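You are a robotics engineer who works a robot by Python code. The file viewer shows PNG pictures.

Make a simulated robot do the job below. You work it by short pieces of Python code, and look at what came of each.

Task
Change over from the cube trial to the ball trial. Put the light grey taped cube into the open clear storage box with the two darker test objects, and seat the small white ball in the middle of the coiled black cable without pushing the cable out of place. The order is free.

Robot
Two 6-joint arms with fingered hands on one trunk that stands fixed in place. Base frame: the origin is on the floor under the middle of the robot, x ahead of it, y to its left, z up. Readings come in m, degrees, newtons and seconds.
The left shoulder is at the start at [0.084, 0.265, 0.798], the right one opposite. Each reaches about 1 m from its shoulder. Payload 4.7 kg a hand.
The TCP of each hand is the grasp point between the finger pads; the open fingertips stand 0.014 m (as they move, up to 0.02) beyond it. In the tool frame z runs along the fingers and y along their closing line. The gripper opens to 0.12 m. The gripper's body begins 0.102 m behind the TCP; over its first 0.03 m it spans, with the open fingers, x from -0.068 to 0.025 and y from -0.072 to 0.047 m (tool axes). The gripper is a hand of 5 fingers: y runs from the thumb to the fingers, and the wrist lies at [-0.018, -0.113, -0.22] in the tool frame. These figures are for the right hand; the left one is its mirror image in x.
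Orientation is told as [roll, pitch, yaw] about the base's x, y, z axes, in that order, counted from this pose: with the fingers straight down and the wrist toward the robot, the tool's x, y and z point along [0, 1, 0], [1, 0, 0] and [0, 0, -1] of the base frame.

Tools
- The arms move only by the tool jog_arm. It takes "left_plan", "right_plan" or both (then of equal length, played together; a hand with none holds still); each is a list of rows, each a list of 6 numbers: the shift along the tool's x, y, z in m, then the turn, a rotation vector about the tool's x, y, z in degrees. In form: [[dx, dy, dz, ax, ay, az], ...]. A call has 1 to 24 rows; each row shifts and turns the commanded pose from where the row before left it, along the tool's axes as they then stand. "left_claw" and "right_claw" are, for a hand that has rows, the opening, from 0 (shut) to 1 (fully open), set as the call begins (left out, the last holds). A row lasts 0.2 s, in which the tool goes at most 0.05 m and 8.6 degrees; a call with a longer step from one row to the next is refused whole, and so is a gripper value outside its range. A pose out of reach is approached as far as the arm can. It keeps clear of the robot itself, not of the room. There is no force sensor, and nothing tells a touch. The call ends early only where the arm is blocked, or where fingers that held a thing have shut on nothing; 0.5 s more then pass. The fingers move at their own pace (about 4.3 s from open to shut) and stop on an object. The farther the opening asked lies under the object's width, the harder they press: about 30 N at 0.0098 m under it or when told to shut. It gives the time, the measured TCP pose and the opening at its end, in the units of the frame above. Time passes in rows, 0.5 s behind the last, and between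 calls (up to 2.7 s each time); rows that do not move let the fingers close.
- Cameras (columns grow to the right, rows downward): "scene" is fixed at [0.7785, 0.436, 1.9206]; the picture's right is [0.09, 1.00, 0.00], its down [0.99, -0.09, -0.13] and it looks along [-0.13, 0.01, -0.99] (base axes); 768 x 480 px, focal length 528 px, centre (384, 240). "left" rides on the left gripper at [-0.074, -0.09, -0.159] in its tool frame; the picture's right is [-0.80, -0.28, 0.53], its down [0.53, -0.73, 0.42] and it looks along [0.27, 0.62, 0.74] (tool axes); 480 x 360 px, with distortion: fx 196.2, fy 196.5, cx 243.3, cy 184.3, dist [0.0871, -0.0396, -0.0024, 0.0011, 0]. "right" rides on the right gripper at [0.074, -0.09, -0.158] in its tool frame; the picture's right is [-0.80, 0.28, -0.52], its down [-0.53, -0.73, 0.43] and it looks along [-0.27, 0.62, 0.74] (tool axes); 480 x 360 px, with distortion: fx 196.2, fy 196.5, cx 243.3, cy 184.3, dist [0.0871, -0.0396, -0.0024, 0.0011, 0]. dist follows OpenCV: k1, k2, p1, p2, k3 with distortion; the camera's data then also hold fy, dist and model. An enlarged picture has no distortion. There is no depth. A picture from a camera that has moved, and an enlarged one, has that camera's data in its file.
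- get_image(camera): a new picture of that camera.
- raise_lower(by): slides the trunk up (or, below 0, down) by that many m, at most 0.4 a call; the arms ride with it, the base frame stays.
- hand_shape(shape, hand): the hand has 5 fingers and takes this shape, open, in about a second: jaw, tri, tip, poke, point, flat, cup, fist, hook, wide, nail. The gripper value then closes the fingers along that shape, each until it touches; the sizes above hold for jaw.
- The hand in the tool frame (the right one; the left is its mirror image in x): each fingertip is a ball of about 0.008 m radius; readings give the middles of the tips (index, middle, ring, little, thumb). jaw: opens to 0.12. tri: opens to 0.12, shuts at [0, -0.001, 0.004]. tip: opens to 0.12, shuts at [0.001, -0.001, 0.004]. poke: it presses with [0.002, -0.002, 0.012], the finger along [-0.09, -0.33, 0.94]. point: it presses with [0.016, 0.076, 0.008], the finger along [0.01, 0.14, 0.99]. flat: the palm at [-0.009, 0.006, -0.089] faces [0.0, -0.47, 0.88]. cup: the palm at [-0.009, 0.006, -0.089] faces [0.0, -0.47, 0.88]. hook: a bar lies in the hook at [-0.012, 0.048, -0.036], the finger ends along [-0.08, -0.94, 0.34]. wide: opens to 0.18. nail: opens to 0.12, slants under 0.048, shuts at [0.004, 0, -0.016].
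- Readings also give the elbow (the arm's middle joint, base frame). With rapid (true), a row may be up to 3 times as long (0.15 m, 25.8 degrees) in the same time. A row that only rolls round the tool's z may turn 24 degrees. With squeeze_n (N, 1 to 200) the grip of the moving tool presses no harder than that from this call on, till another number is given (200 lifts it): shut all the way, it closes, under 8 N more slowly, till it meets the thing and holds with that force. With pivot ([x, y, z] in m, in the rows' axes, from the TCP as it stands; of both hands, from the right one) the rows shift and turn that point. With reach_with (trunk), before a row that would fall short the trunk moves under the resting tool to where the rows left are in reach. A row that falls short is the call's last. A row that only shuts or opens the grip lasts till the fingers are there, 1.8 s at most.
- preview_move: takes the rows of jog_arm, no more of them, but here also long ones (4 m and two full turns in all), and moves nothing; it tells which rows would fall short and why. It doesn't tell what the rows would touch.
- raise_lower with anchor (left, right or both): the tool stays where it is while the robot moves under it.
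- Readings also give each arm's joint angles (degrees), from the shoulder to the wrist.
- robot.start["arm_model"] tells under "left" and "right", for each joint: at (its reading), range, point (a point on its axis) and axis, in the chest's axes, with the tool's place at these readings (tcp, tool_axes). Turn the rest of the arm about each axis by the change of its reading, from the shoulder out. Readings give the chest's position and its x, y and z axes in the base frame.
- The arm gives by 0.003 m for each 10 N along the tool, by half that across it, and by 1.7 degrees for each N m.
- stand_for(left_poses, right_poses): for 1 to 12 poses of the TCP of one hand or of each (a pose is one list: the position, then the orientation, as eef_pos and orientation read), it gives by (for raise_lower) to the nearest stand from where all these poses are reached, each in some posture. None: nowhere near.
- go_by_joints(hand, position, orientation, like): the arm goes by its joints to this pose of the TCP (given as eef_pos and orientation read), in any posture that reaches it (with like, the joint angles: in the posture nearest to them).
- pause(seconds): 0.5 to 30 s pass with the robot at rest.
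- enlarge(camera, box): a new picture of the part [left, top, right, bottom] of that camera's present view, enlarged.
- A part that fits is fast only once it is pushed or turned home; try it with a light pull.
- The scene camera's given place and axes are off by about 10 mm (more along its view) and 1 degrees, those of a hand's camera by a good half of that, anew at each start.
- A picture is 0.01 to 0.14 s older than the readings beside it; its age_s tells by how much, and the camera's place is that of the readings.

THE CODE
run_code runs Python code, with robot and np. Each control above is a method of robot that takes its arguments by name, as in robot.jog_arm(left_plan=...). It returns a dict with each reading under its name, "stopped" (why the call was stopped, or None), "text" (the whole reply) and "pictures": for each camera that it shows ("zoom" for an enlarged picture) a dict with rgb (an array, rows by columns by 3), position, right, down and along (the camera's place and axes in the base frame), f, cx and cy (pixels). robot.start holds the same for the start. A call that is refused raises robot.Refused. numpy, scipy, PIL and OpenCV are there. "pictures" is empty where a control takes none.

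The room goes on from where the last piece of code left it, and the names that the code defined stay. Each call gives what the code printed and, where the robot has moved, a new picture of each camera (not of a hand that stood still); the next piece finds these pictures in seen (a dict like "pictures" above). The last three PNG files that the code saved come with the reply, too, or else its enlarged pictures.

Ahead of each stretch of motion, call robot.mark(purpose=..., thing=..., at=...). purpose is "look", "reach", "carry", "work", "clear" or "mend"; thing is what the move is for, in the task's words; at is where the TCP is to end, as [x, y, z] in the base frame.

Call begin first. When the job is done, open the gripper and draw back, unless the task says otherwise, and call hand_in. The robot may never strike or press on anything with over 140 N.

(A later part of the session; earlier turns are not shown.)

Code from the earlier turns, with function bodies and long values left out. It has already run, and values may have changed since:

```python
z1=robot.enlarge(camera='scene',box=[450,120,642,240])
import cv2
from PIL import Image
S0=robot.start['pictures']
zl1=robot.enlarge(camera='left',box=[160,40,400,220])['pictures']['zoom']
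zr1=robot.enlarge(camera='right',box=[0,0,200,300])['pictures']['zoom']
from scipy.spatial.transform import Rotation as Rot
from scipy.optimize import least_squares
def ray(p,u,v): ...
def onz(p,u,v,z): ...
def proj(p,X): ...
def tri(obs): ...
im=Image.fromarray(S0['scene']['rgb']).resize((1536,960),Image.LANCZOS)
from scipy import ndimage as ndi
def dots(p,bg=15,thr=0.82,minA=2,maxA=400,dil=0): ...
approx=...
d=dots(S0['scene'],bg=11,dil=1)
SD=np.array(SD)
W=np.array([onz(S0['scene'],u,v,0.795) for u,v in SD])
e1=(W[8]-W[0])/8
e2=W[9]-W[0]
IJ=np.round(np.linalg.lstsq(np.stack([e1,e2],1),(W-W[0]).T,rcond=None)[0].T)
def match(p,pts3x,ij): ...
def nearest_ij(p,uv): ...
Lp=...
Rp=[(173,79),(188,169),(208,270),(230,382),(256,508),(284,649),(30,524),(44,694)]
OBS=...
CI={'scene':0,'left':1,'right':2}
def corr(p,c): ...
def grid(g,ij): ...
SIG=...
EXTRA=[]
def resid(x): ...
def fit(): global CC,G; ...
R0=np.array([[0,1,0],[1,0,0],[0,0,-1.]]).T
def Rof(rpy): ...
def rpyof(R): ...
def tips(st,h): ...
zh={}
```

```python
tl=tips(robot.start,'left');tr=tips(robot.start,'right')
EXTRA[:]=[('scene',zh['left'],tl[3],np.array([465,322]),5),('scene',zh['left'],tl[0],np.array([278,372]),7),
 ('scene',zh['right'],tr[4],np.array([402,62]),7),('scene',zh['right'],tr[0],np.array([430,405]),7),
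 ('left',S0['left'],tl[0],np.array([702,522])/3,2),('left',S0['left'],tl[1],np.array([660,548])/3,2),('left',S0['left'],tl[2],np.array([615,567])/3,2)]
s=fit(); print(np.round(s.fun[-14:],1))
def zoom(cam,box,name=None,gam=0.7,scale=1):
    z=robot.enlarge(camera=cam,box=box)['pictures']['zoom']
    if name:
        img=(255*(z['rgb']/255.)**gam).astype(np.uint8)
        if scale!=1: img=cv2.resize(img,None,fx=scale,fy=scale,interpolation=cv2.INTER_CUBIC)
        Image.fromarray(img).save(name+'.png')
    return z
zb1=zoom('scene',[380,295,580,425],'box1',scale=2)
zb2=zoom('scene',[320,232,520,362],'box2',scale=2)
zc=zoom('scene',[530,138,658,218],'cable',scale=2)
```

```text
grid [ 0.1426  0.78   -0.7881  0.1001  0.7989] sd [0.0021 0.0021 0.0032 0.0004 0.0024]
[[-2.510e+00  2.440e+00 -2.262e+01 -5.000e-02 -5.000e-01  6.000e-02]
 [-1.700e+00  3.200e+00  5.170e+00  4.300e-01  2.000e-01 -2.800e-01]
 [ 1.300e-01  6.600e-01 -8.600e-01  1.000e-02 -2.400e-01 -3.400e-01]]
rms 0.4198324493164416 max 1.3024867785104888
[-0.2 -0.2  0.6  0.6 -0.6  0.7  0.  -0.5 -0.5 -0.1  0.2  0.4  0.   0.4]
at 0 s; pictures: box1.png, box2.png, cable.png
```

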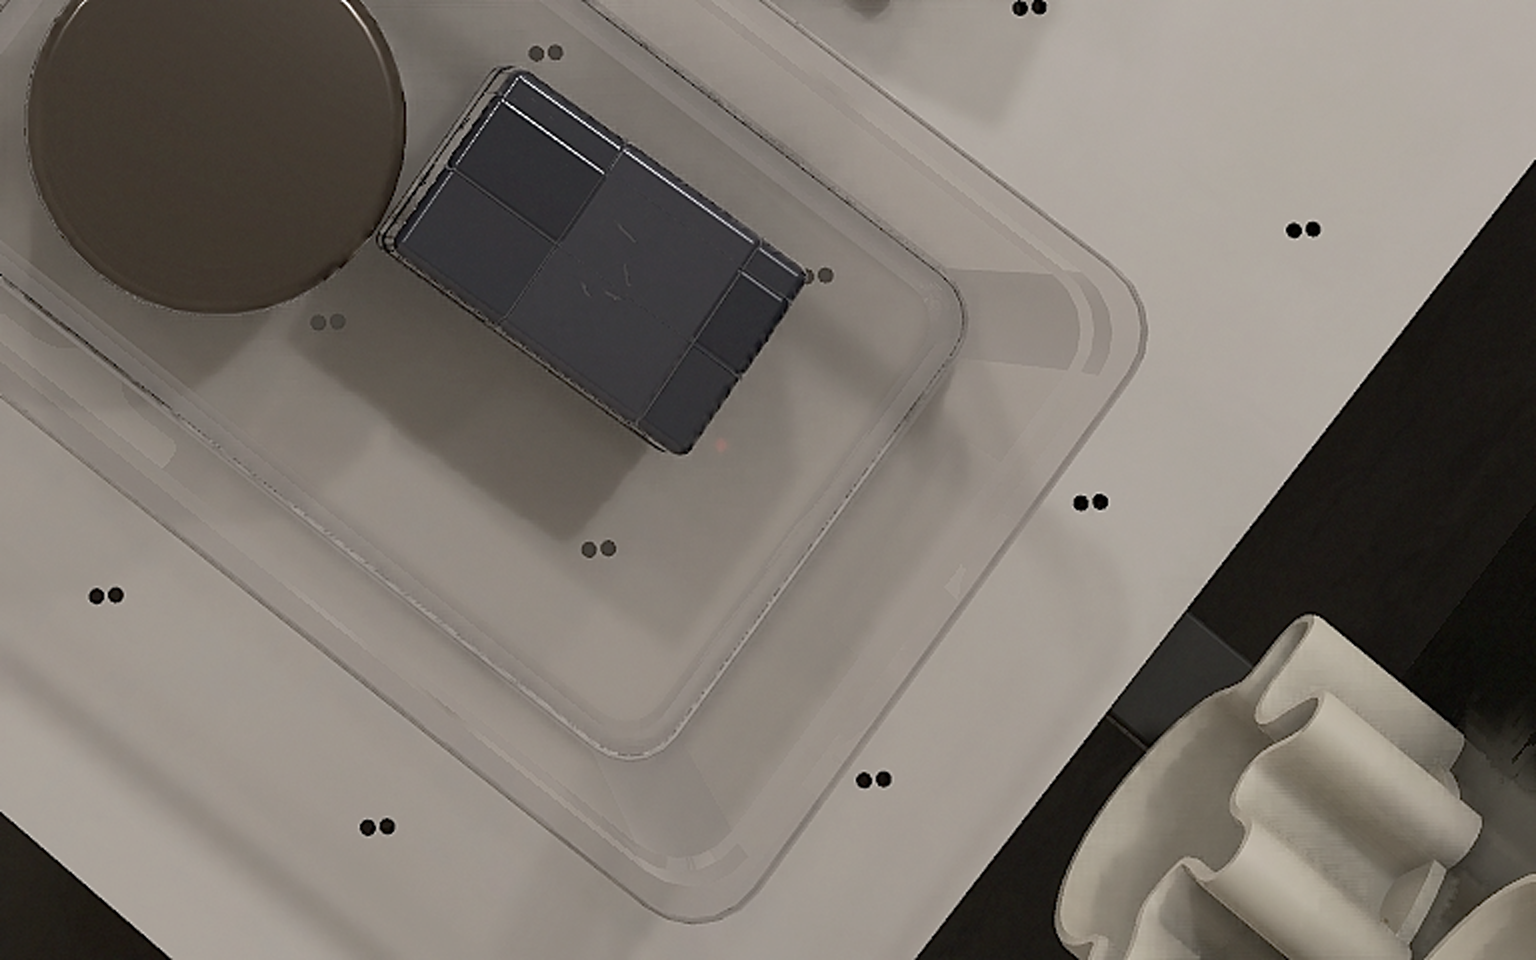

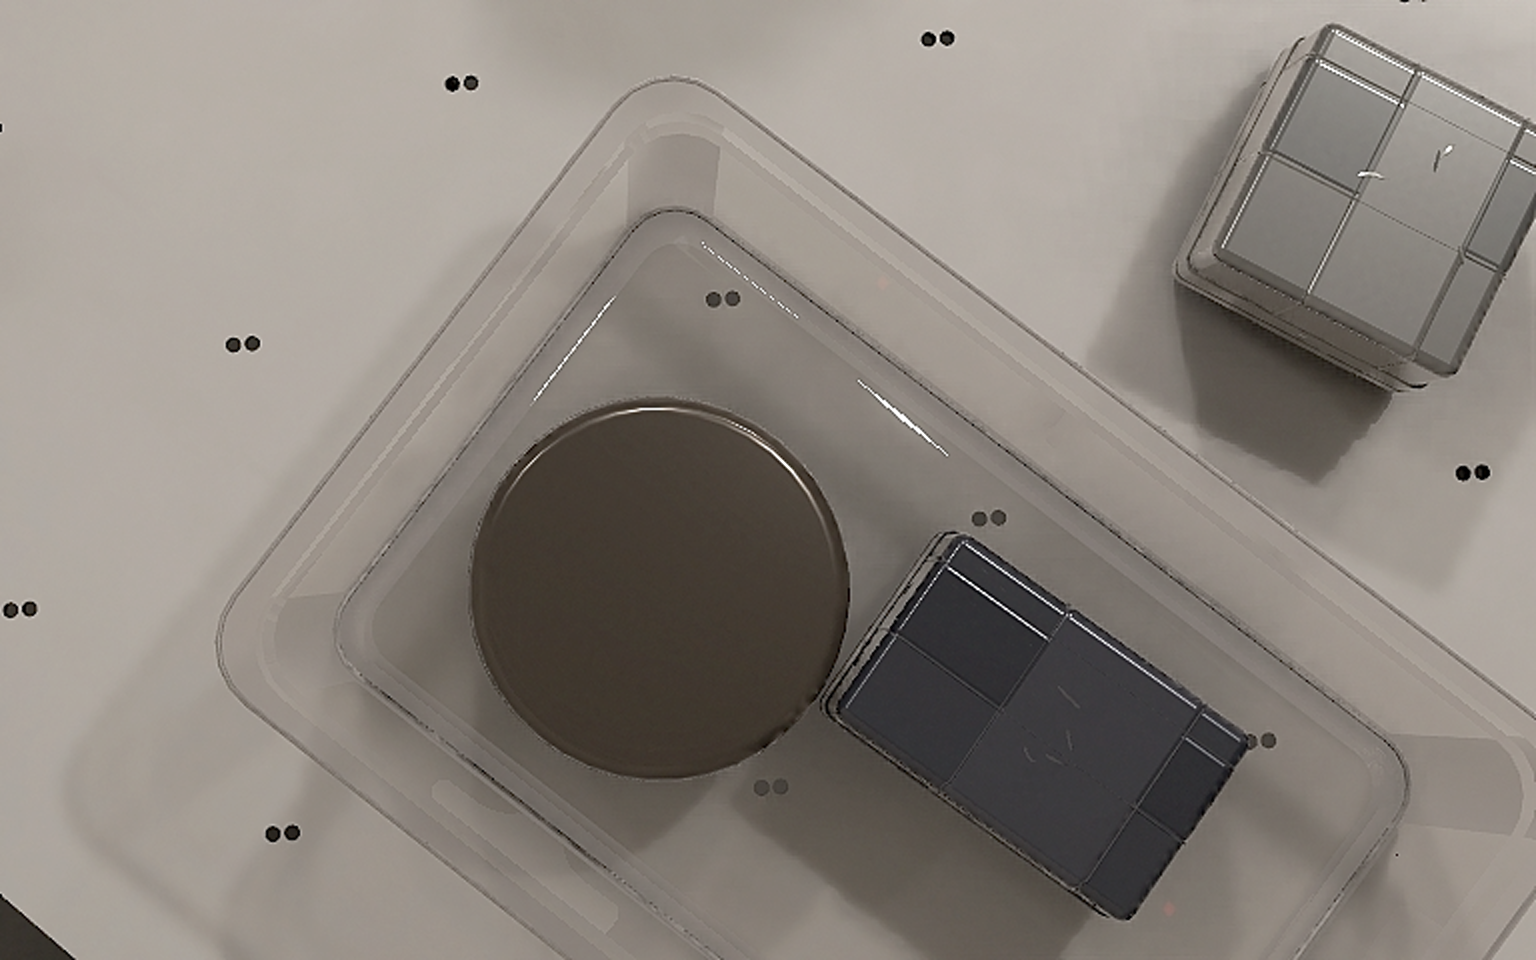

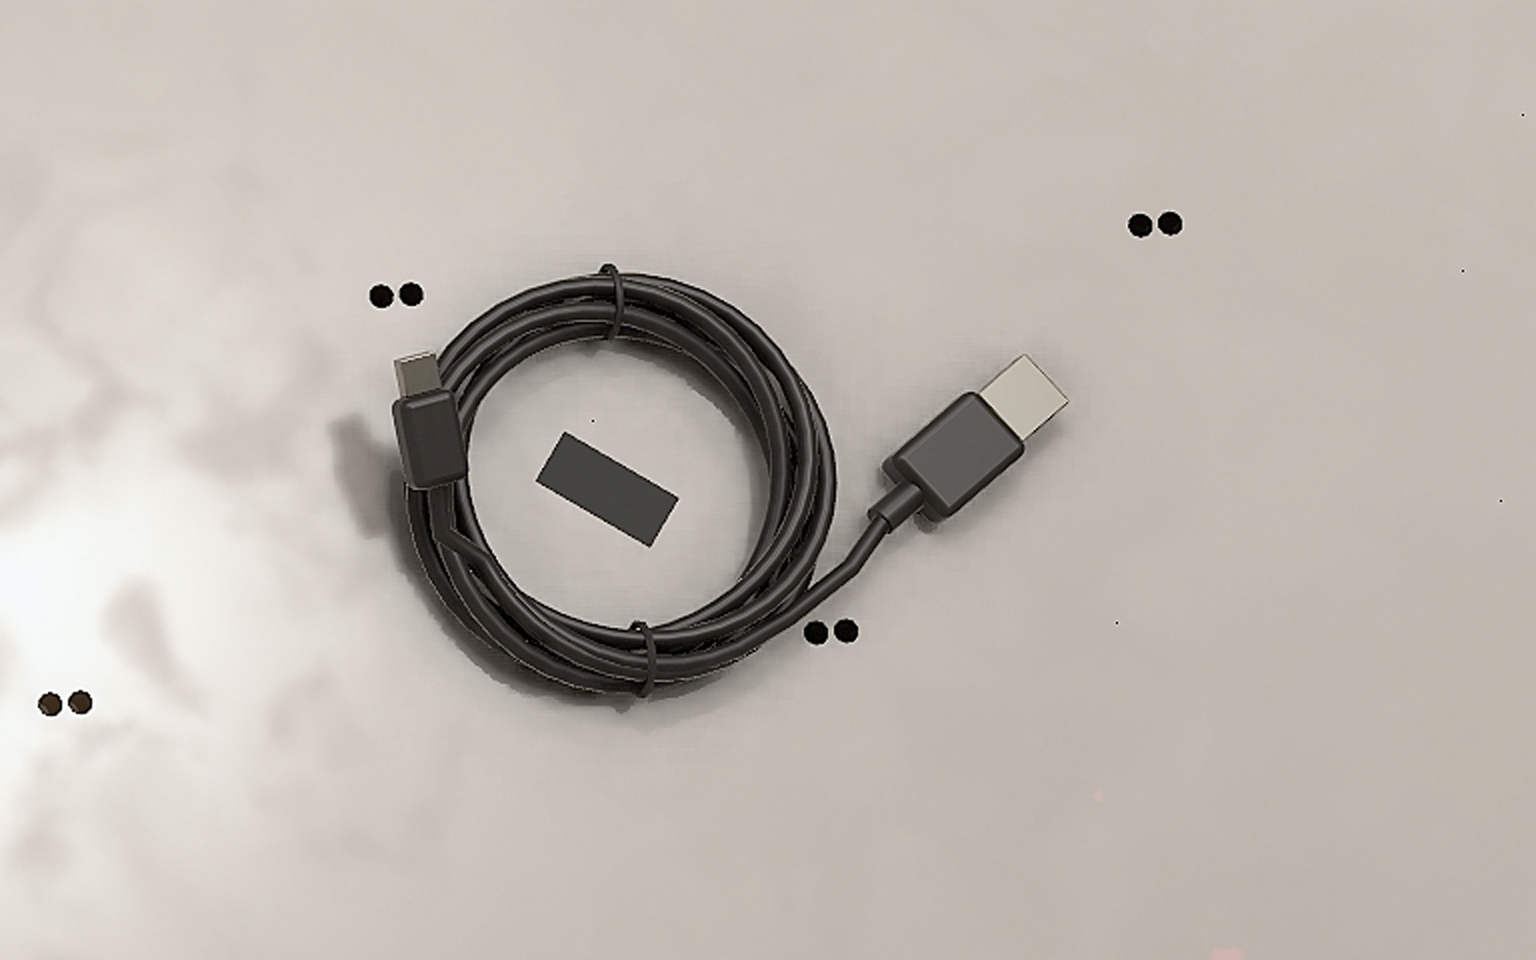

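```python
np.set_printoptions(suppress=True,precision=4,linewidth=160)
ZT=G[4]
cs=lambda p:corr(p,CC[0]); cl=lambda p:corr(p,CC[1]); cr=lambda p:corr(p,CC[2])
# box rim corners
print('rim corner A',tri([(cs(zb2),217/2,650/2),(cl(zl1),224,72),(cr(zr1),146,141)]))
print('rim corner B',tri([(cs(zb2),672/2,76/2),(cl(zl1),176,191)]))
print('cyl top',tri([(cs(zb2),661/2,588/2),(cr(zr1),43,102)]))
print('block top corner',tri([(cs(zb2),838/2,712/2),(cr(zr1),40,27)]))
zl3=zoom('left',[175,65,295,155],'l3',scale=3)
zr3=zoom('right',[0,0,100,150],'r3',scale=3)
zq=zoom('scene',[440,220,568,300],'cube',scale=2)
```

```text
rim corner A (array([0.796 , 0.3453, 0.8977]), [np.float64(0.0017718208002458315), np.float64(0.002353584806746016), np.float64(0.002663628681574493)])
rim corner B (array([0.6529, 0.4809, 0.8917]), [np.float64(0.0015787007200890935), np.float64(0.0015787007200892894)])
cyl top (array([0.7869, 0.4679, 0.8711]), [np.float64(0.003349360426960879), np.float64(0.0033493604269609466)])
block top corner (array([0.8312, 0.502 , 0.9355]), [np.float64(0.007541938174653874), np.float64(0.0075419381746539395)])
at 0 s; pictures: l3.png, r3.png, cube.png
```

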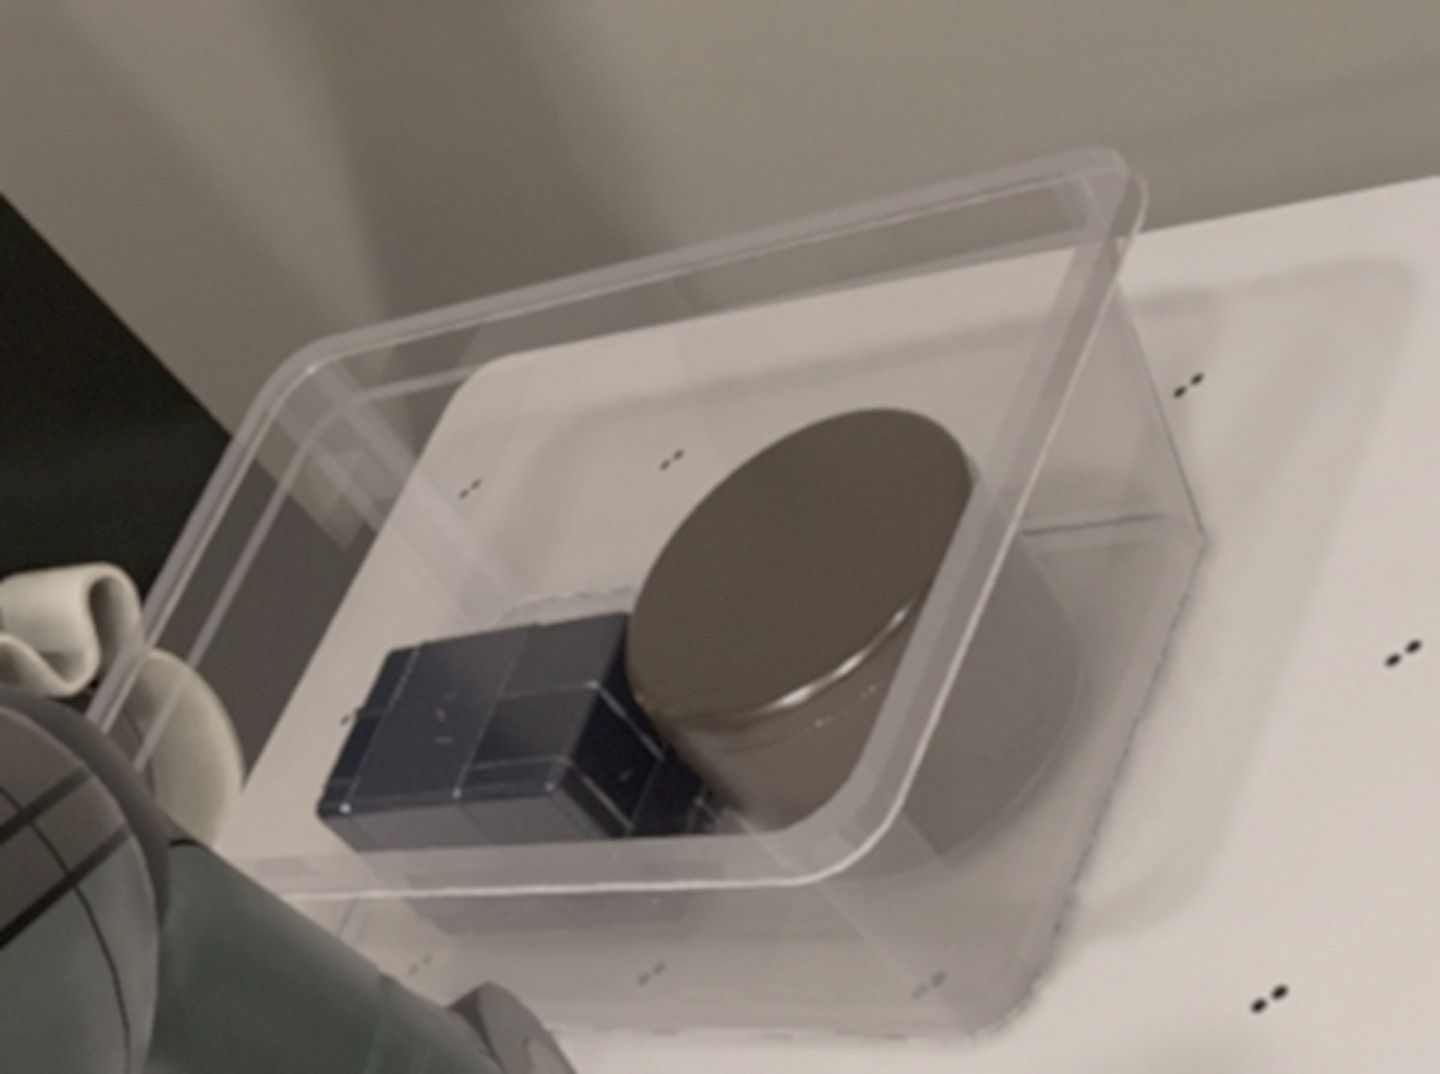

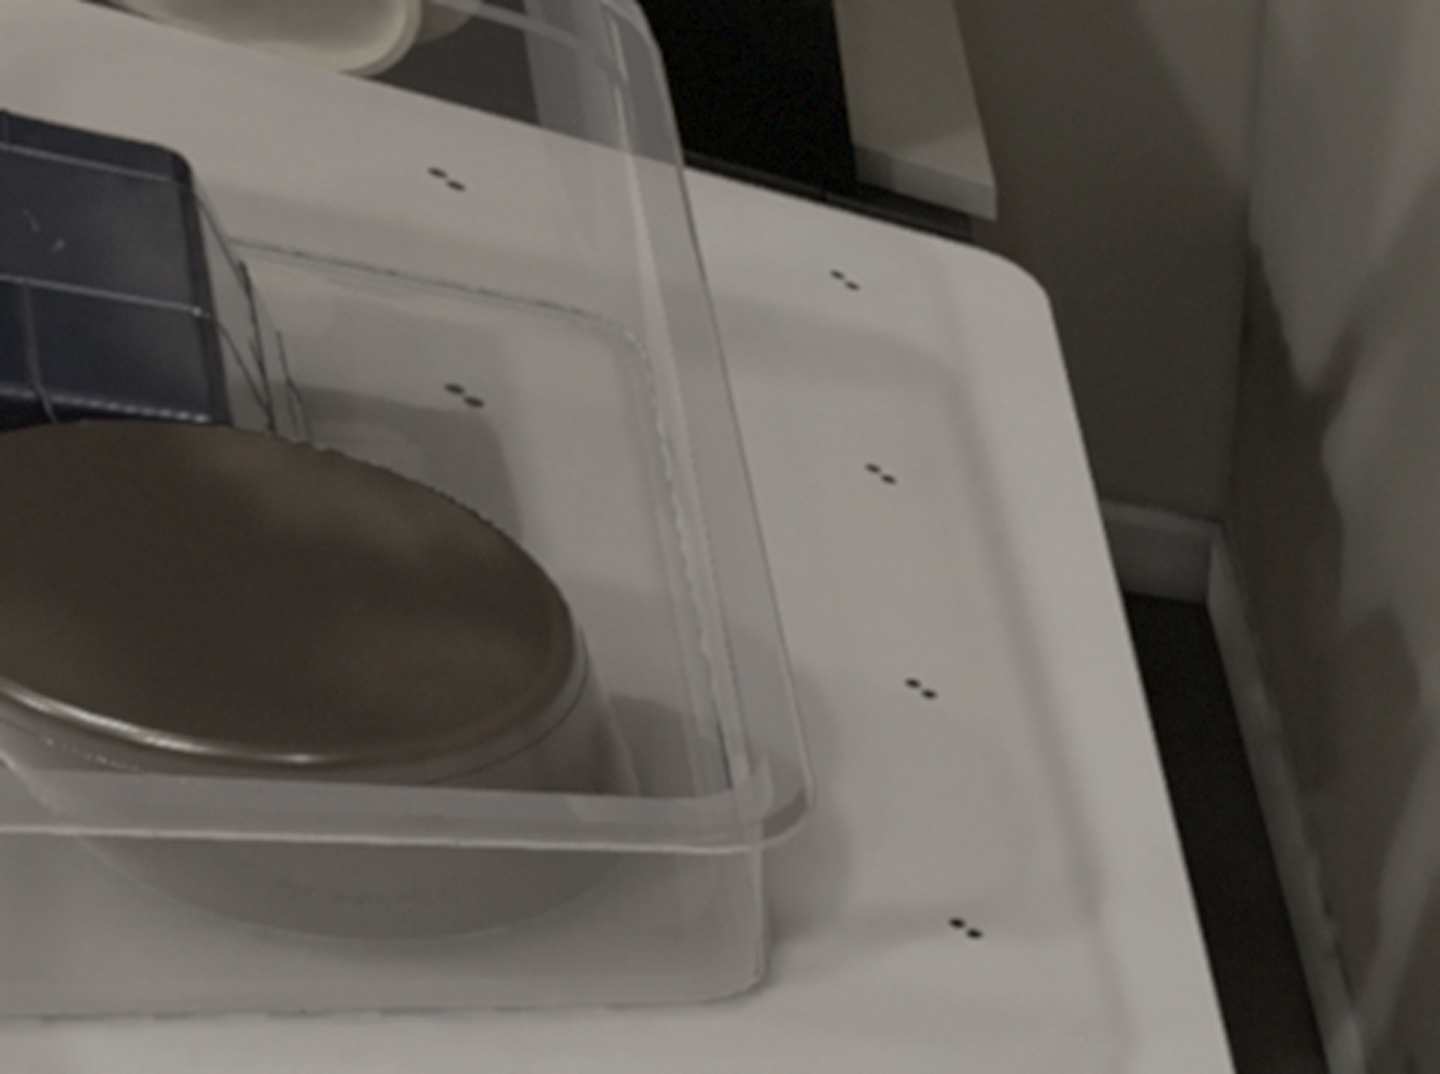

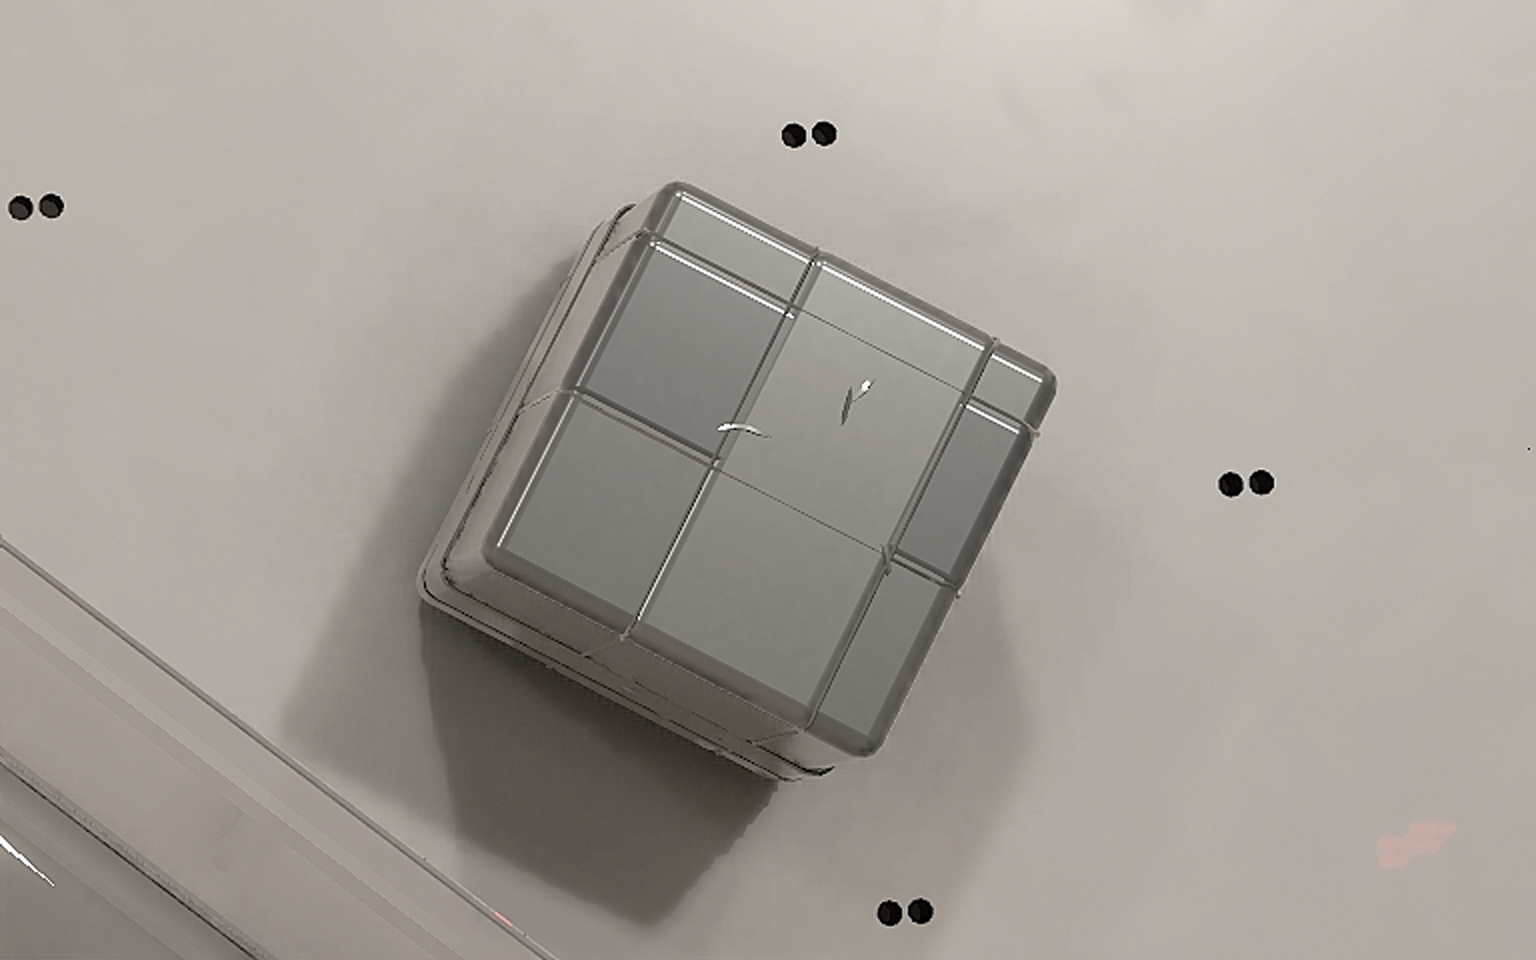

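```python
def P(z,u,v,h,sc=2): return onz(cs(z),u/sc,v/sc,h)
print('blk c1',tri([(cs(zb1),808/2,274/2),(cl(zl3),320/3,808/3)]))
print('blk c2',tri([(cs(zb1),684/2,456/2),(cl(zl3),390/3,652/3),(cr(zr3),183/3,155/3)]))
print('blk c3',tri([(cs(zb1),518/2,72/2),(cl(zl3),552/3,788/3)]))
print('blk c4',tri([(cs(zb1),395/2,246/2),(cl(zl3),625/3,613/3),(cr(zr3),222/3,418/3)]))
print('blk mark',tri([(cs(zb1),557/2,243/2),(cr(zr3),25/3,283/3)]))
print('cyl top',tri([(cs(zb2),661/2,588/2),(cl(zl3),803/3,562/3)]))
print('rimA',tri([(cs(zb2),222/2,650/2),(cl(zl3),1118/3,152/3)]))
print('rimC',tri([(cs(zb1),695/2,920/2),(cl(zl3),300/3,348/3)]))
for H in (0.07,0.08,0.09):
    top=np.array([P(zq,*a,ZT+H) for a in [(670,174),(1064,372),(874,764),(478,562)]])
    print(H,top[:,:2].ravel(),np.linalg.norm(np.roll(top,1,0)-top,axis=1),top.mean(0))
print('bottom',[P(zq,*a,ZT+0.003) for a in [(603,215),(412,592),(800,789)]])
fl=np.array([P(zb2,668,185,ZT),P(zb1,985,298,ZT),P(zb1,643,781,ZT),P(zb2,315,650,ZT)])
rim=np.array([P(zb2,667,52,.897),P(zb1,1175,312,.897),P(zb1,703,948,.897),P(zb2,192,660,.897)])
blk=np.array([P(zb1,*a,.866) for a in [(514,64),(812,272),(684,460),(389,247)]])
bu=(fl[1]-fl[0]+fl[2]-fl[3]);bu/=np.linalg.norm(bu);bv=np.array([bu[1],-bu[0],0])
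B=lambda X:np.stack([(X-fl[0])@bu,(X-fl[0])@bv],-1)
print('floor',fl,B(fl));print('rim',B(rim));print('blk',B(blk),blk);print('bu',bu,np.degrees(np.arctan2(bu[1],bu[0])))
cy=P(zb2,661,588,.871);print('cyl',B(cy),np.linalg.norm(P(zb2,851,588,.871)-cy))
zz1=z1['pictures']['zoom']
ball=P(zz1,145,168.5,ZT+.035,1);print('ball',ball,66/zz1['f']*((ball-cs(zz1)['position'])@zz1['along']))
cab=P(zc,620,482,ZT+.008);print('cab',cab,np.linalg.norm(P(zc,468,482,ZT+.008)-P(zc,770,482,ZT+.008)),np.linalg.norm(P(zc,405,482,ZT+.008)-P(zc,836,482,ZT+.008)), 'tape',P(zc,608,489,ZT))
```

```text
blk c1 (array([0.846 , 0.6204, 0.8661]), [np.float64(0.0017765729152773005), np.float64(0.0017765729152773562)])
blk c2 (array([0.8907, 0.583 , 0.8648]), [np.float64(0.00030095790989465574), np.float64(0.0005976770536053697), np.float64(0.0007244042905301281)])
blk c3 (array([0.7839, 0.5497, 0.8653]), [np.float64(0.00014829136121153686), np.float64(0.00014829136121134907)])
blk c4 (array([0.8274, 0.5115, 0.8662]), [np.float64(0.0002735861236808299), np.float64(0.0001969065896597938), np.float64(0.00010330712566445453)])
blk mark (array([0.8308, 0.5553, 0.8663]), [np.float64(0.00011849044064870613), np.float64(0.00011849044064874384)])
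cyl top (array([0.79  , 0.4643, 0.8691]), [np.float64(0.0020857846046249077), np.float64(0.002085784604624864)])
rimA (array([0.7949, 0.3478, 0.9015]), [np.float64(0.00039933240476570383), np.float64(0.00039933240476553)])
rimC (array([1.0039, 0.5659, 0.9017]), [np.float64(0.001522999287679999), np.float64(0.0015229992876798872)])
0.07 [0.6513 0.6665 0.6915 0.729  0.7545 0.6885 0.7142 0.626 ] [0.0748 0.0743 0.0749 0.0743] [0.7029 0.6775 0.8689]
0.08 [0.6525 0.6644 0.6923 0.7263 0.7548 0.6861 0.7148 0.6242] [0.0741 0.0736 0.0742 0.0736] [0.7036 0.6752 0.8789]
0.09 [0.6537 0.6622 0.6932 0.7235 0.755  0.6837 0.7155 0.6225] [0.0734 0.0729 0.0735 0.0729] [0.7044 0.673  0.8889]
bottom [array([0.6493, 0.6681, 0.8019]), array([0.7141, 0.6256, 0.8019]), array([0.7559, 0.6907, 0.8019])]
floor [[0.6733 0.4824 0.7989]
 [0.861  0.684  0.7989]
 [0.9862 0.5704 0.7989]
 [0.7986 0.3668 0.7989]] [[0.     0.    ]
 [0.2754 0.0007]
 [0.2772 0.1697]
 [0.0003 0.1704]]
rim [[-0.0187 -0.0189]
 [ 0.297  -0.0169]
 [ 0.2938  0.1893]
 [-0.0208  0.1875]]
blk [[0.1224 0.0343]
 [0.2202 0.0303]
 [0.2222 0.0919]
 [0.1248 0.0947]] [[0.7817 0.5489 0.866 ]
 [0.8452 0.6234 0.866 ]
 [0.8917 0.5829 0.866 ]
 [0.8277 0.5096 0.866 ]]
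bu [0.6796 0.7336 0.    ] 47.191338775040194
cyl [0.0674 0.0964] 0.051737154351185505
ball [0.4883 0.6729 0.8339] 0.03568743832257302
cab [0.5374 0.8828 0.8069] 0.055152846053473197 0.07871117831796033 tape [0.5368 0.8836 0.7989]
at 0 s; pictures: none, as the robot has not moved
```

```python
def stretch(z,name,scale=2,lo=2,hi=99.5):
    a=z['rgb'].astype(float);g=a.mean(2);l,h=np.percentile(g,lo),np.percentile(g,hi)
    img=(np.clip((a-l)/(h-l),0,1)*255).astype(np.uint8)
    img=cv2.resize(img,None,fx=scale,fy=scale,interpolation=cv2.INTER_CUBIC);Image.fromarray(img).save(name+'.png');return img
zg=zoom('scene',[395,335,523,415]);stretch(zg,'gap',lo=20)
zg2=zoom('right',[0,20,64,68]);stretch(zg2,'gap2',3)
zg3=zoom('right',[0,88,72,142]);stretch(zg3,'gap3',3,lo=15);
```

```text
at 0 s; pictures: gap.png, gap2.png, gap3.png
```

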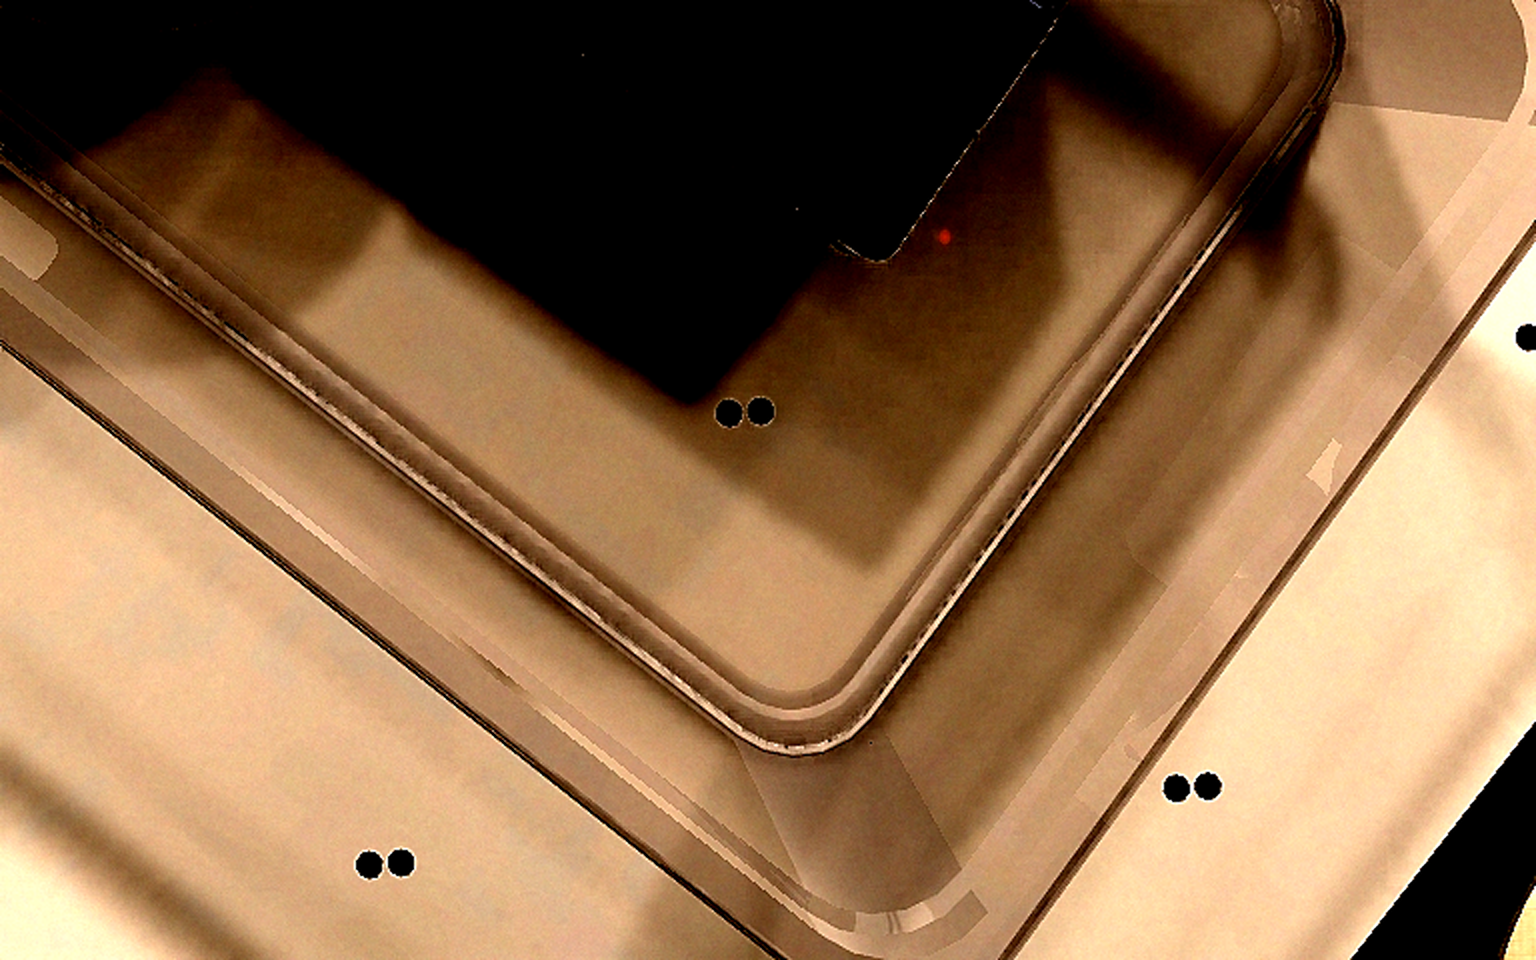

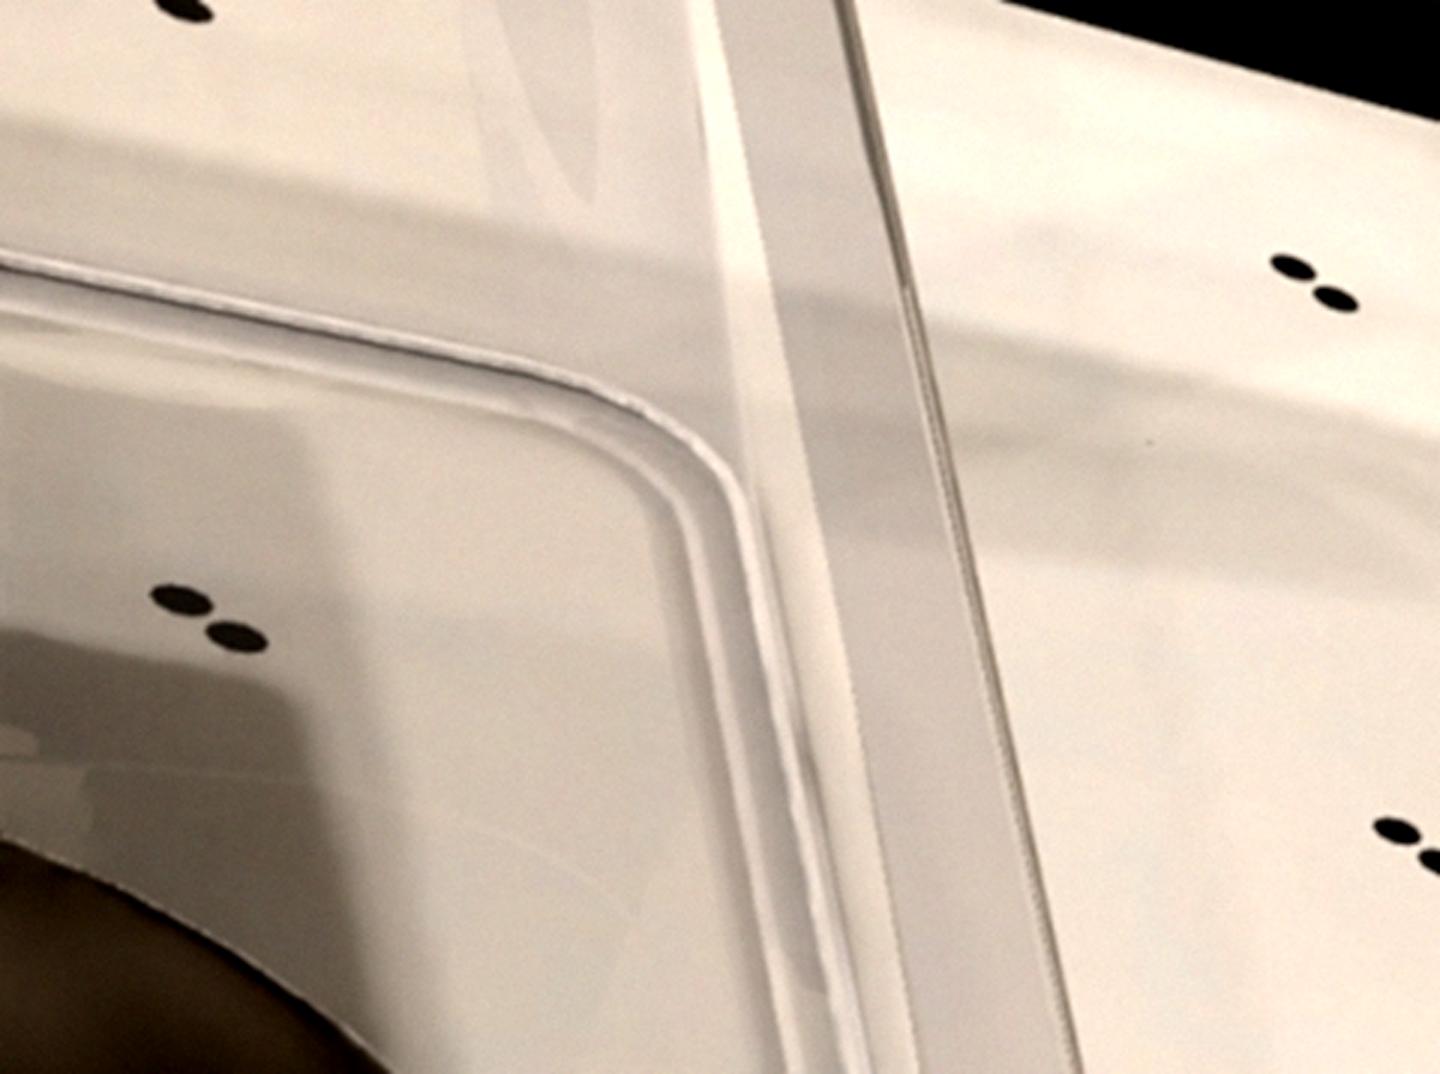

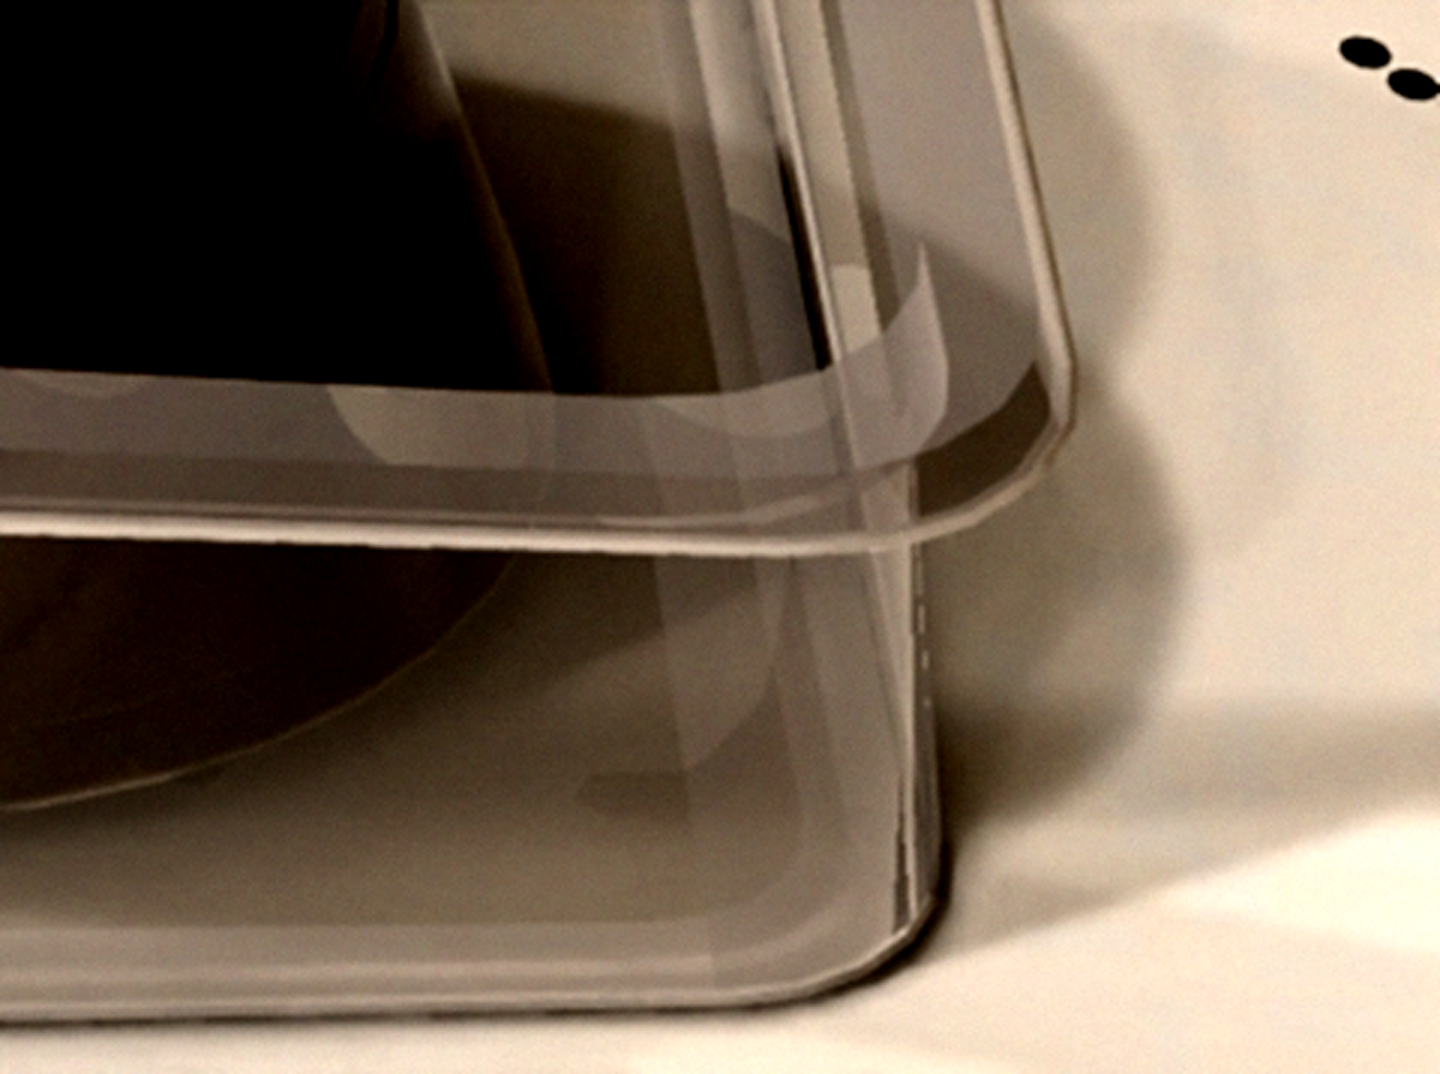

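```python
def ortho(p,O,a,b,z,ar,br,res=0.0002,gam=0.7,tick=0.01,norm=False):
    A=np.arange(ar[0],ar[1],res);Bq=np.arange(br[0],br[1],res)
    AA,BB=np.meshgrid(A,Bq)
    X=O+AA[...,None]*a+BB[...,None]*b;X[...,2]=z
    uv=proj(p,X.reshape(-1,3)).reshape(*AA.shape,2).astype(np.float32)-0.5
    img=cv2.remap(p['rgb'],uv[...,0],uv[...,1],cv2.INTER_CUBIC)
    raw=img.copy()
    img=(255*(img/255.)**gam).astype(np.uint8)
    for t in np.arange(np.ceil(ar[0]/tick)*tick,ar[1],tick):
        x=int((t-ar[0])/res);cv2.line(img,(x,0),(x,10),(255,0,0),1);cv2.putText(img,'%d'%round(t*1000),(x-10,22),0,0.35,(255,0,0),1)
        for s_ in np.arange(np.ceil(br[0]/tick)*tick,br[1],tick): cv2.circle(img,(x,int((s_-br[0])/res)),1,(255,0,0),-1)
    for t in np.arange(np.ceil(br[0]/tick)*tick,br[1],tick):
        y=int((t-br[0])/res);cv2.line(img,(0,y),(10,y),(255,0,0),1);cv2.putText(img,'%d'%round(t*1000),(12,y+4),0,0.35,(255,0,0),1)
    return img,raw
zg=zoom('scene',[400,315,528,395])
img,raw=ortho(cs(zg),fl[0],bu,bv,0.866,(0.09,0.27),(0.07,0.21),res=0.00015);Image.fromarray(img).save('o1.png')
ca=np.radians(57.25);cu=np.array([np.cos(ca),np.sin(ca),0]);cv_=np.array([cu[1],-cu[0],0])
img,_=ortho(cs(zq),np.array([0.7029,0.6775,0]),cu,cv_,ZT+0.07,(-.06,.06),(-.06,.06),res=0.00012);Image.fromarray(img).save('o2.png')
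def vz(p,u,v,sc):
    o,d=ray(p,u/sc,v/sc);return [round(float(B(o+d*(z-o[2])/d[2])[1]),4) for z in (0.80,0.866,0.901)]
for n,a in (('outline',(768,650)),('band start',(750,400)),('band end',(798,400)),('rim out',(945,400)),('flat floor',(670,650))): print('R',n,vz(cr(zg2),*a,3))
zg0=zoom('scene',[395,335,523,415])
for n,a in (('outline',(560,597)),('band start',(600,740)),('band end',(600,754)),('rim out',(600,822)),('flat floor',(600,572))): print('S',n,vz(cs(zg0),*a,2))
```

```text
R outline [0.1693, 0.1721, 0.1736]
R band start [0.1723, 0.1746, 0.1759]
R band end [0.1766, 0.1783, 0.1792]
R rim out [0.19, 0.1897, 0.1896]
R flat floor [0.1611, 0.165, 0.1671]
S outline [0.1707, 0.1674, 0.1657]
S band start [0.186, 0.1819, 0.1797]
S band end [0.1879, 0.1837, 0.1814]
S rim out [0.1972, 0.1924, 0.1899]
S flat floor [0.163, 0.1602, 0.1587]
at 0 s; pictures: o1.png, o2.png
```

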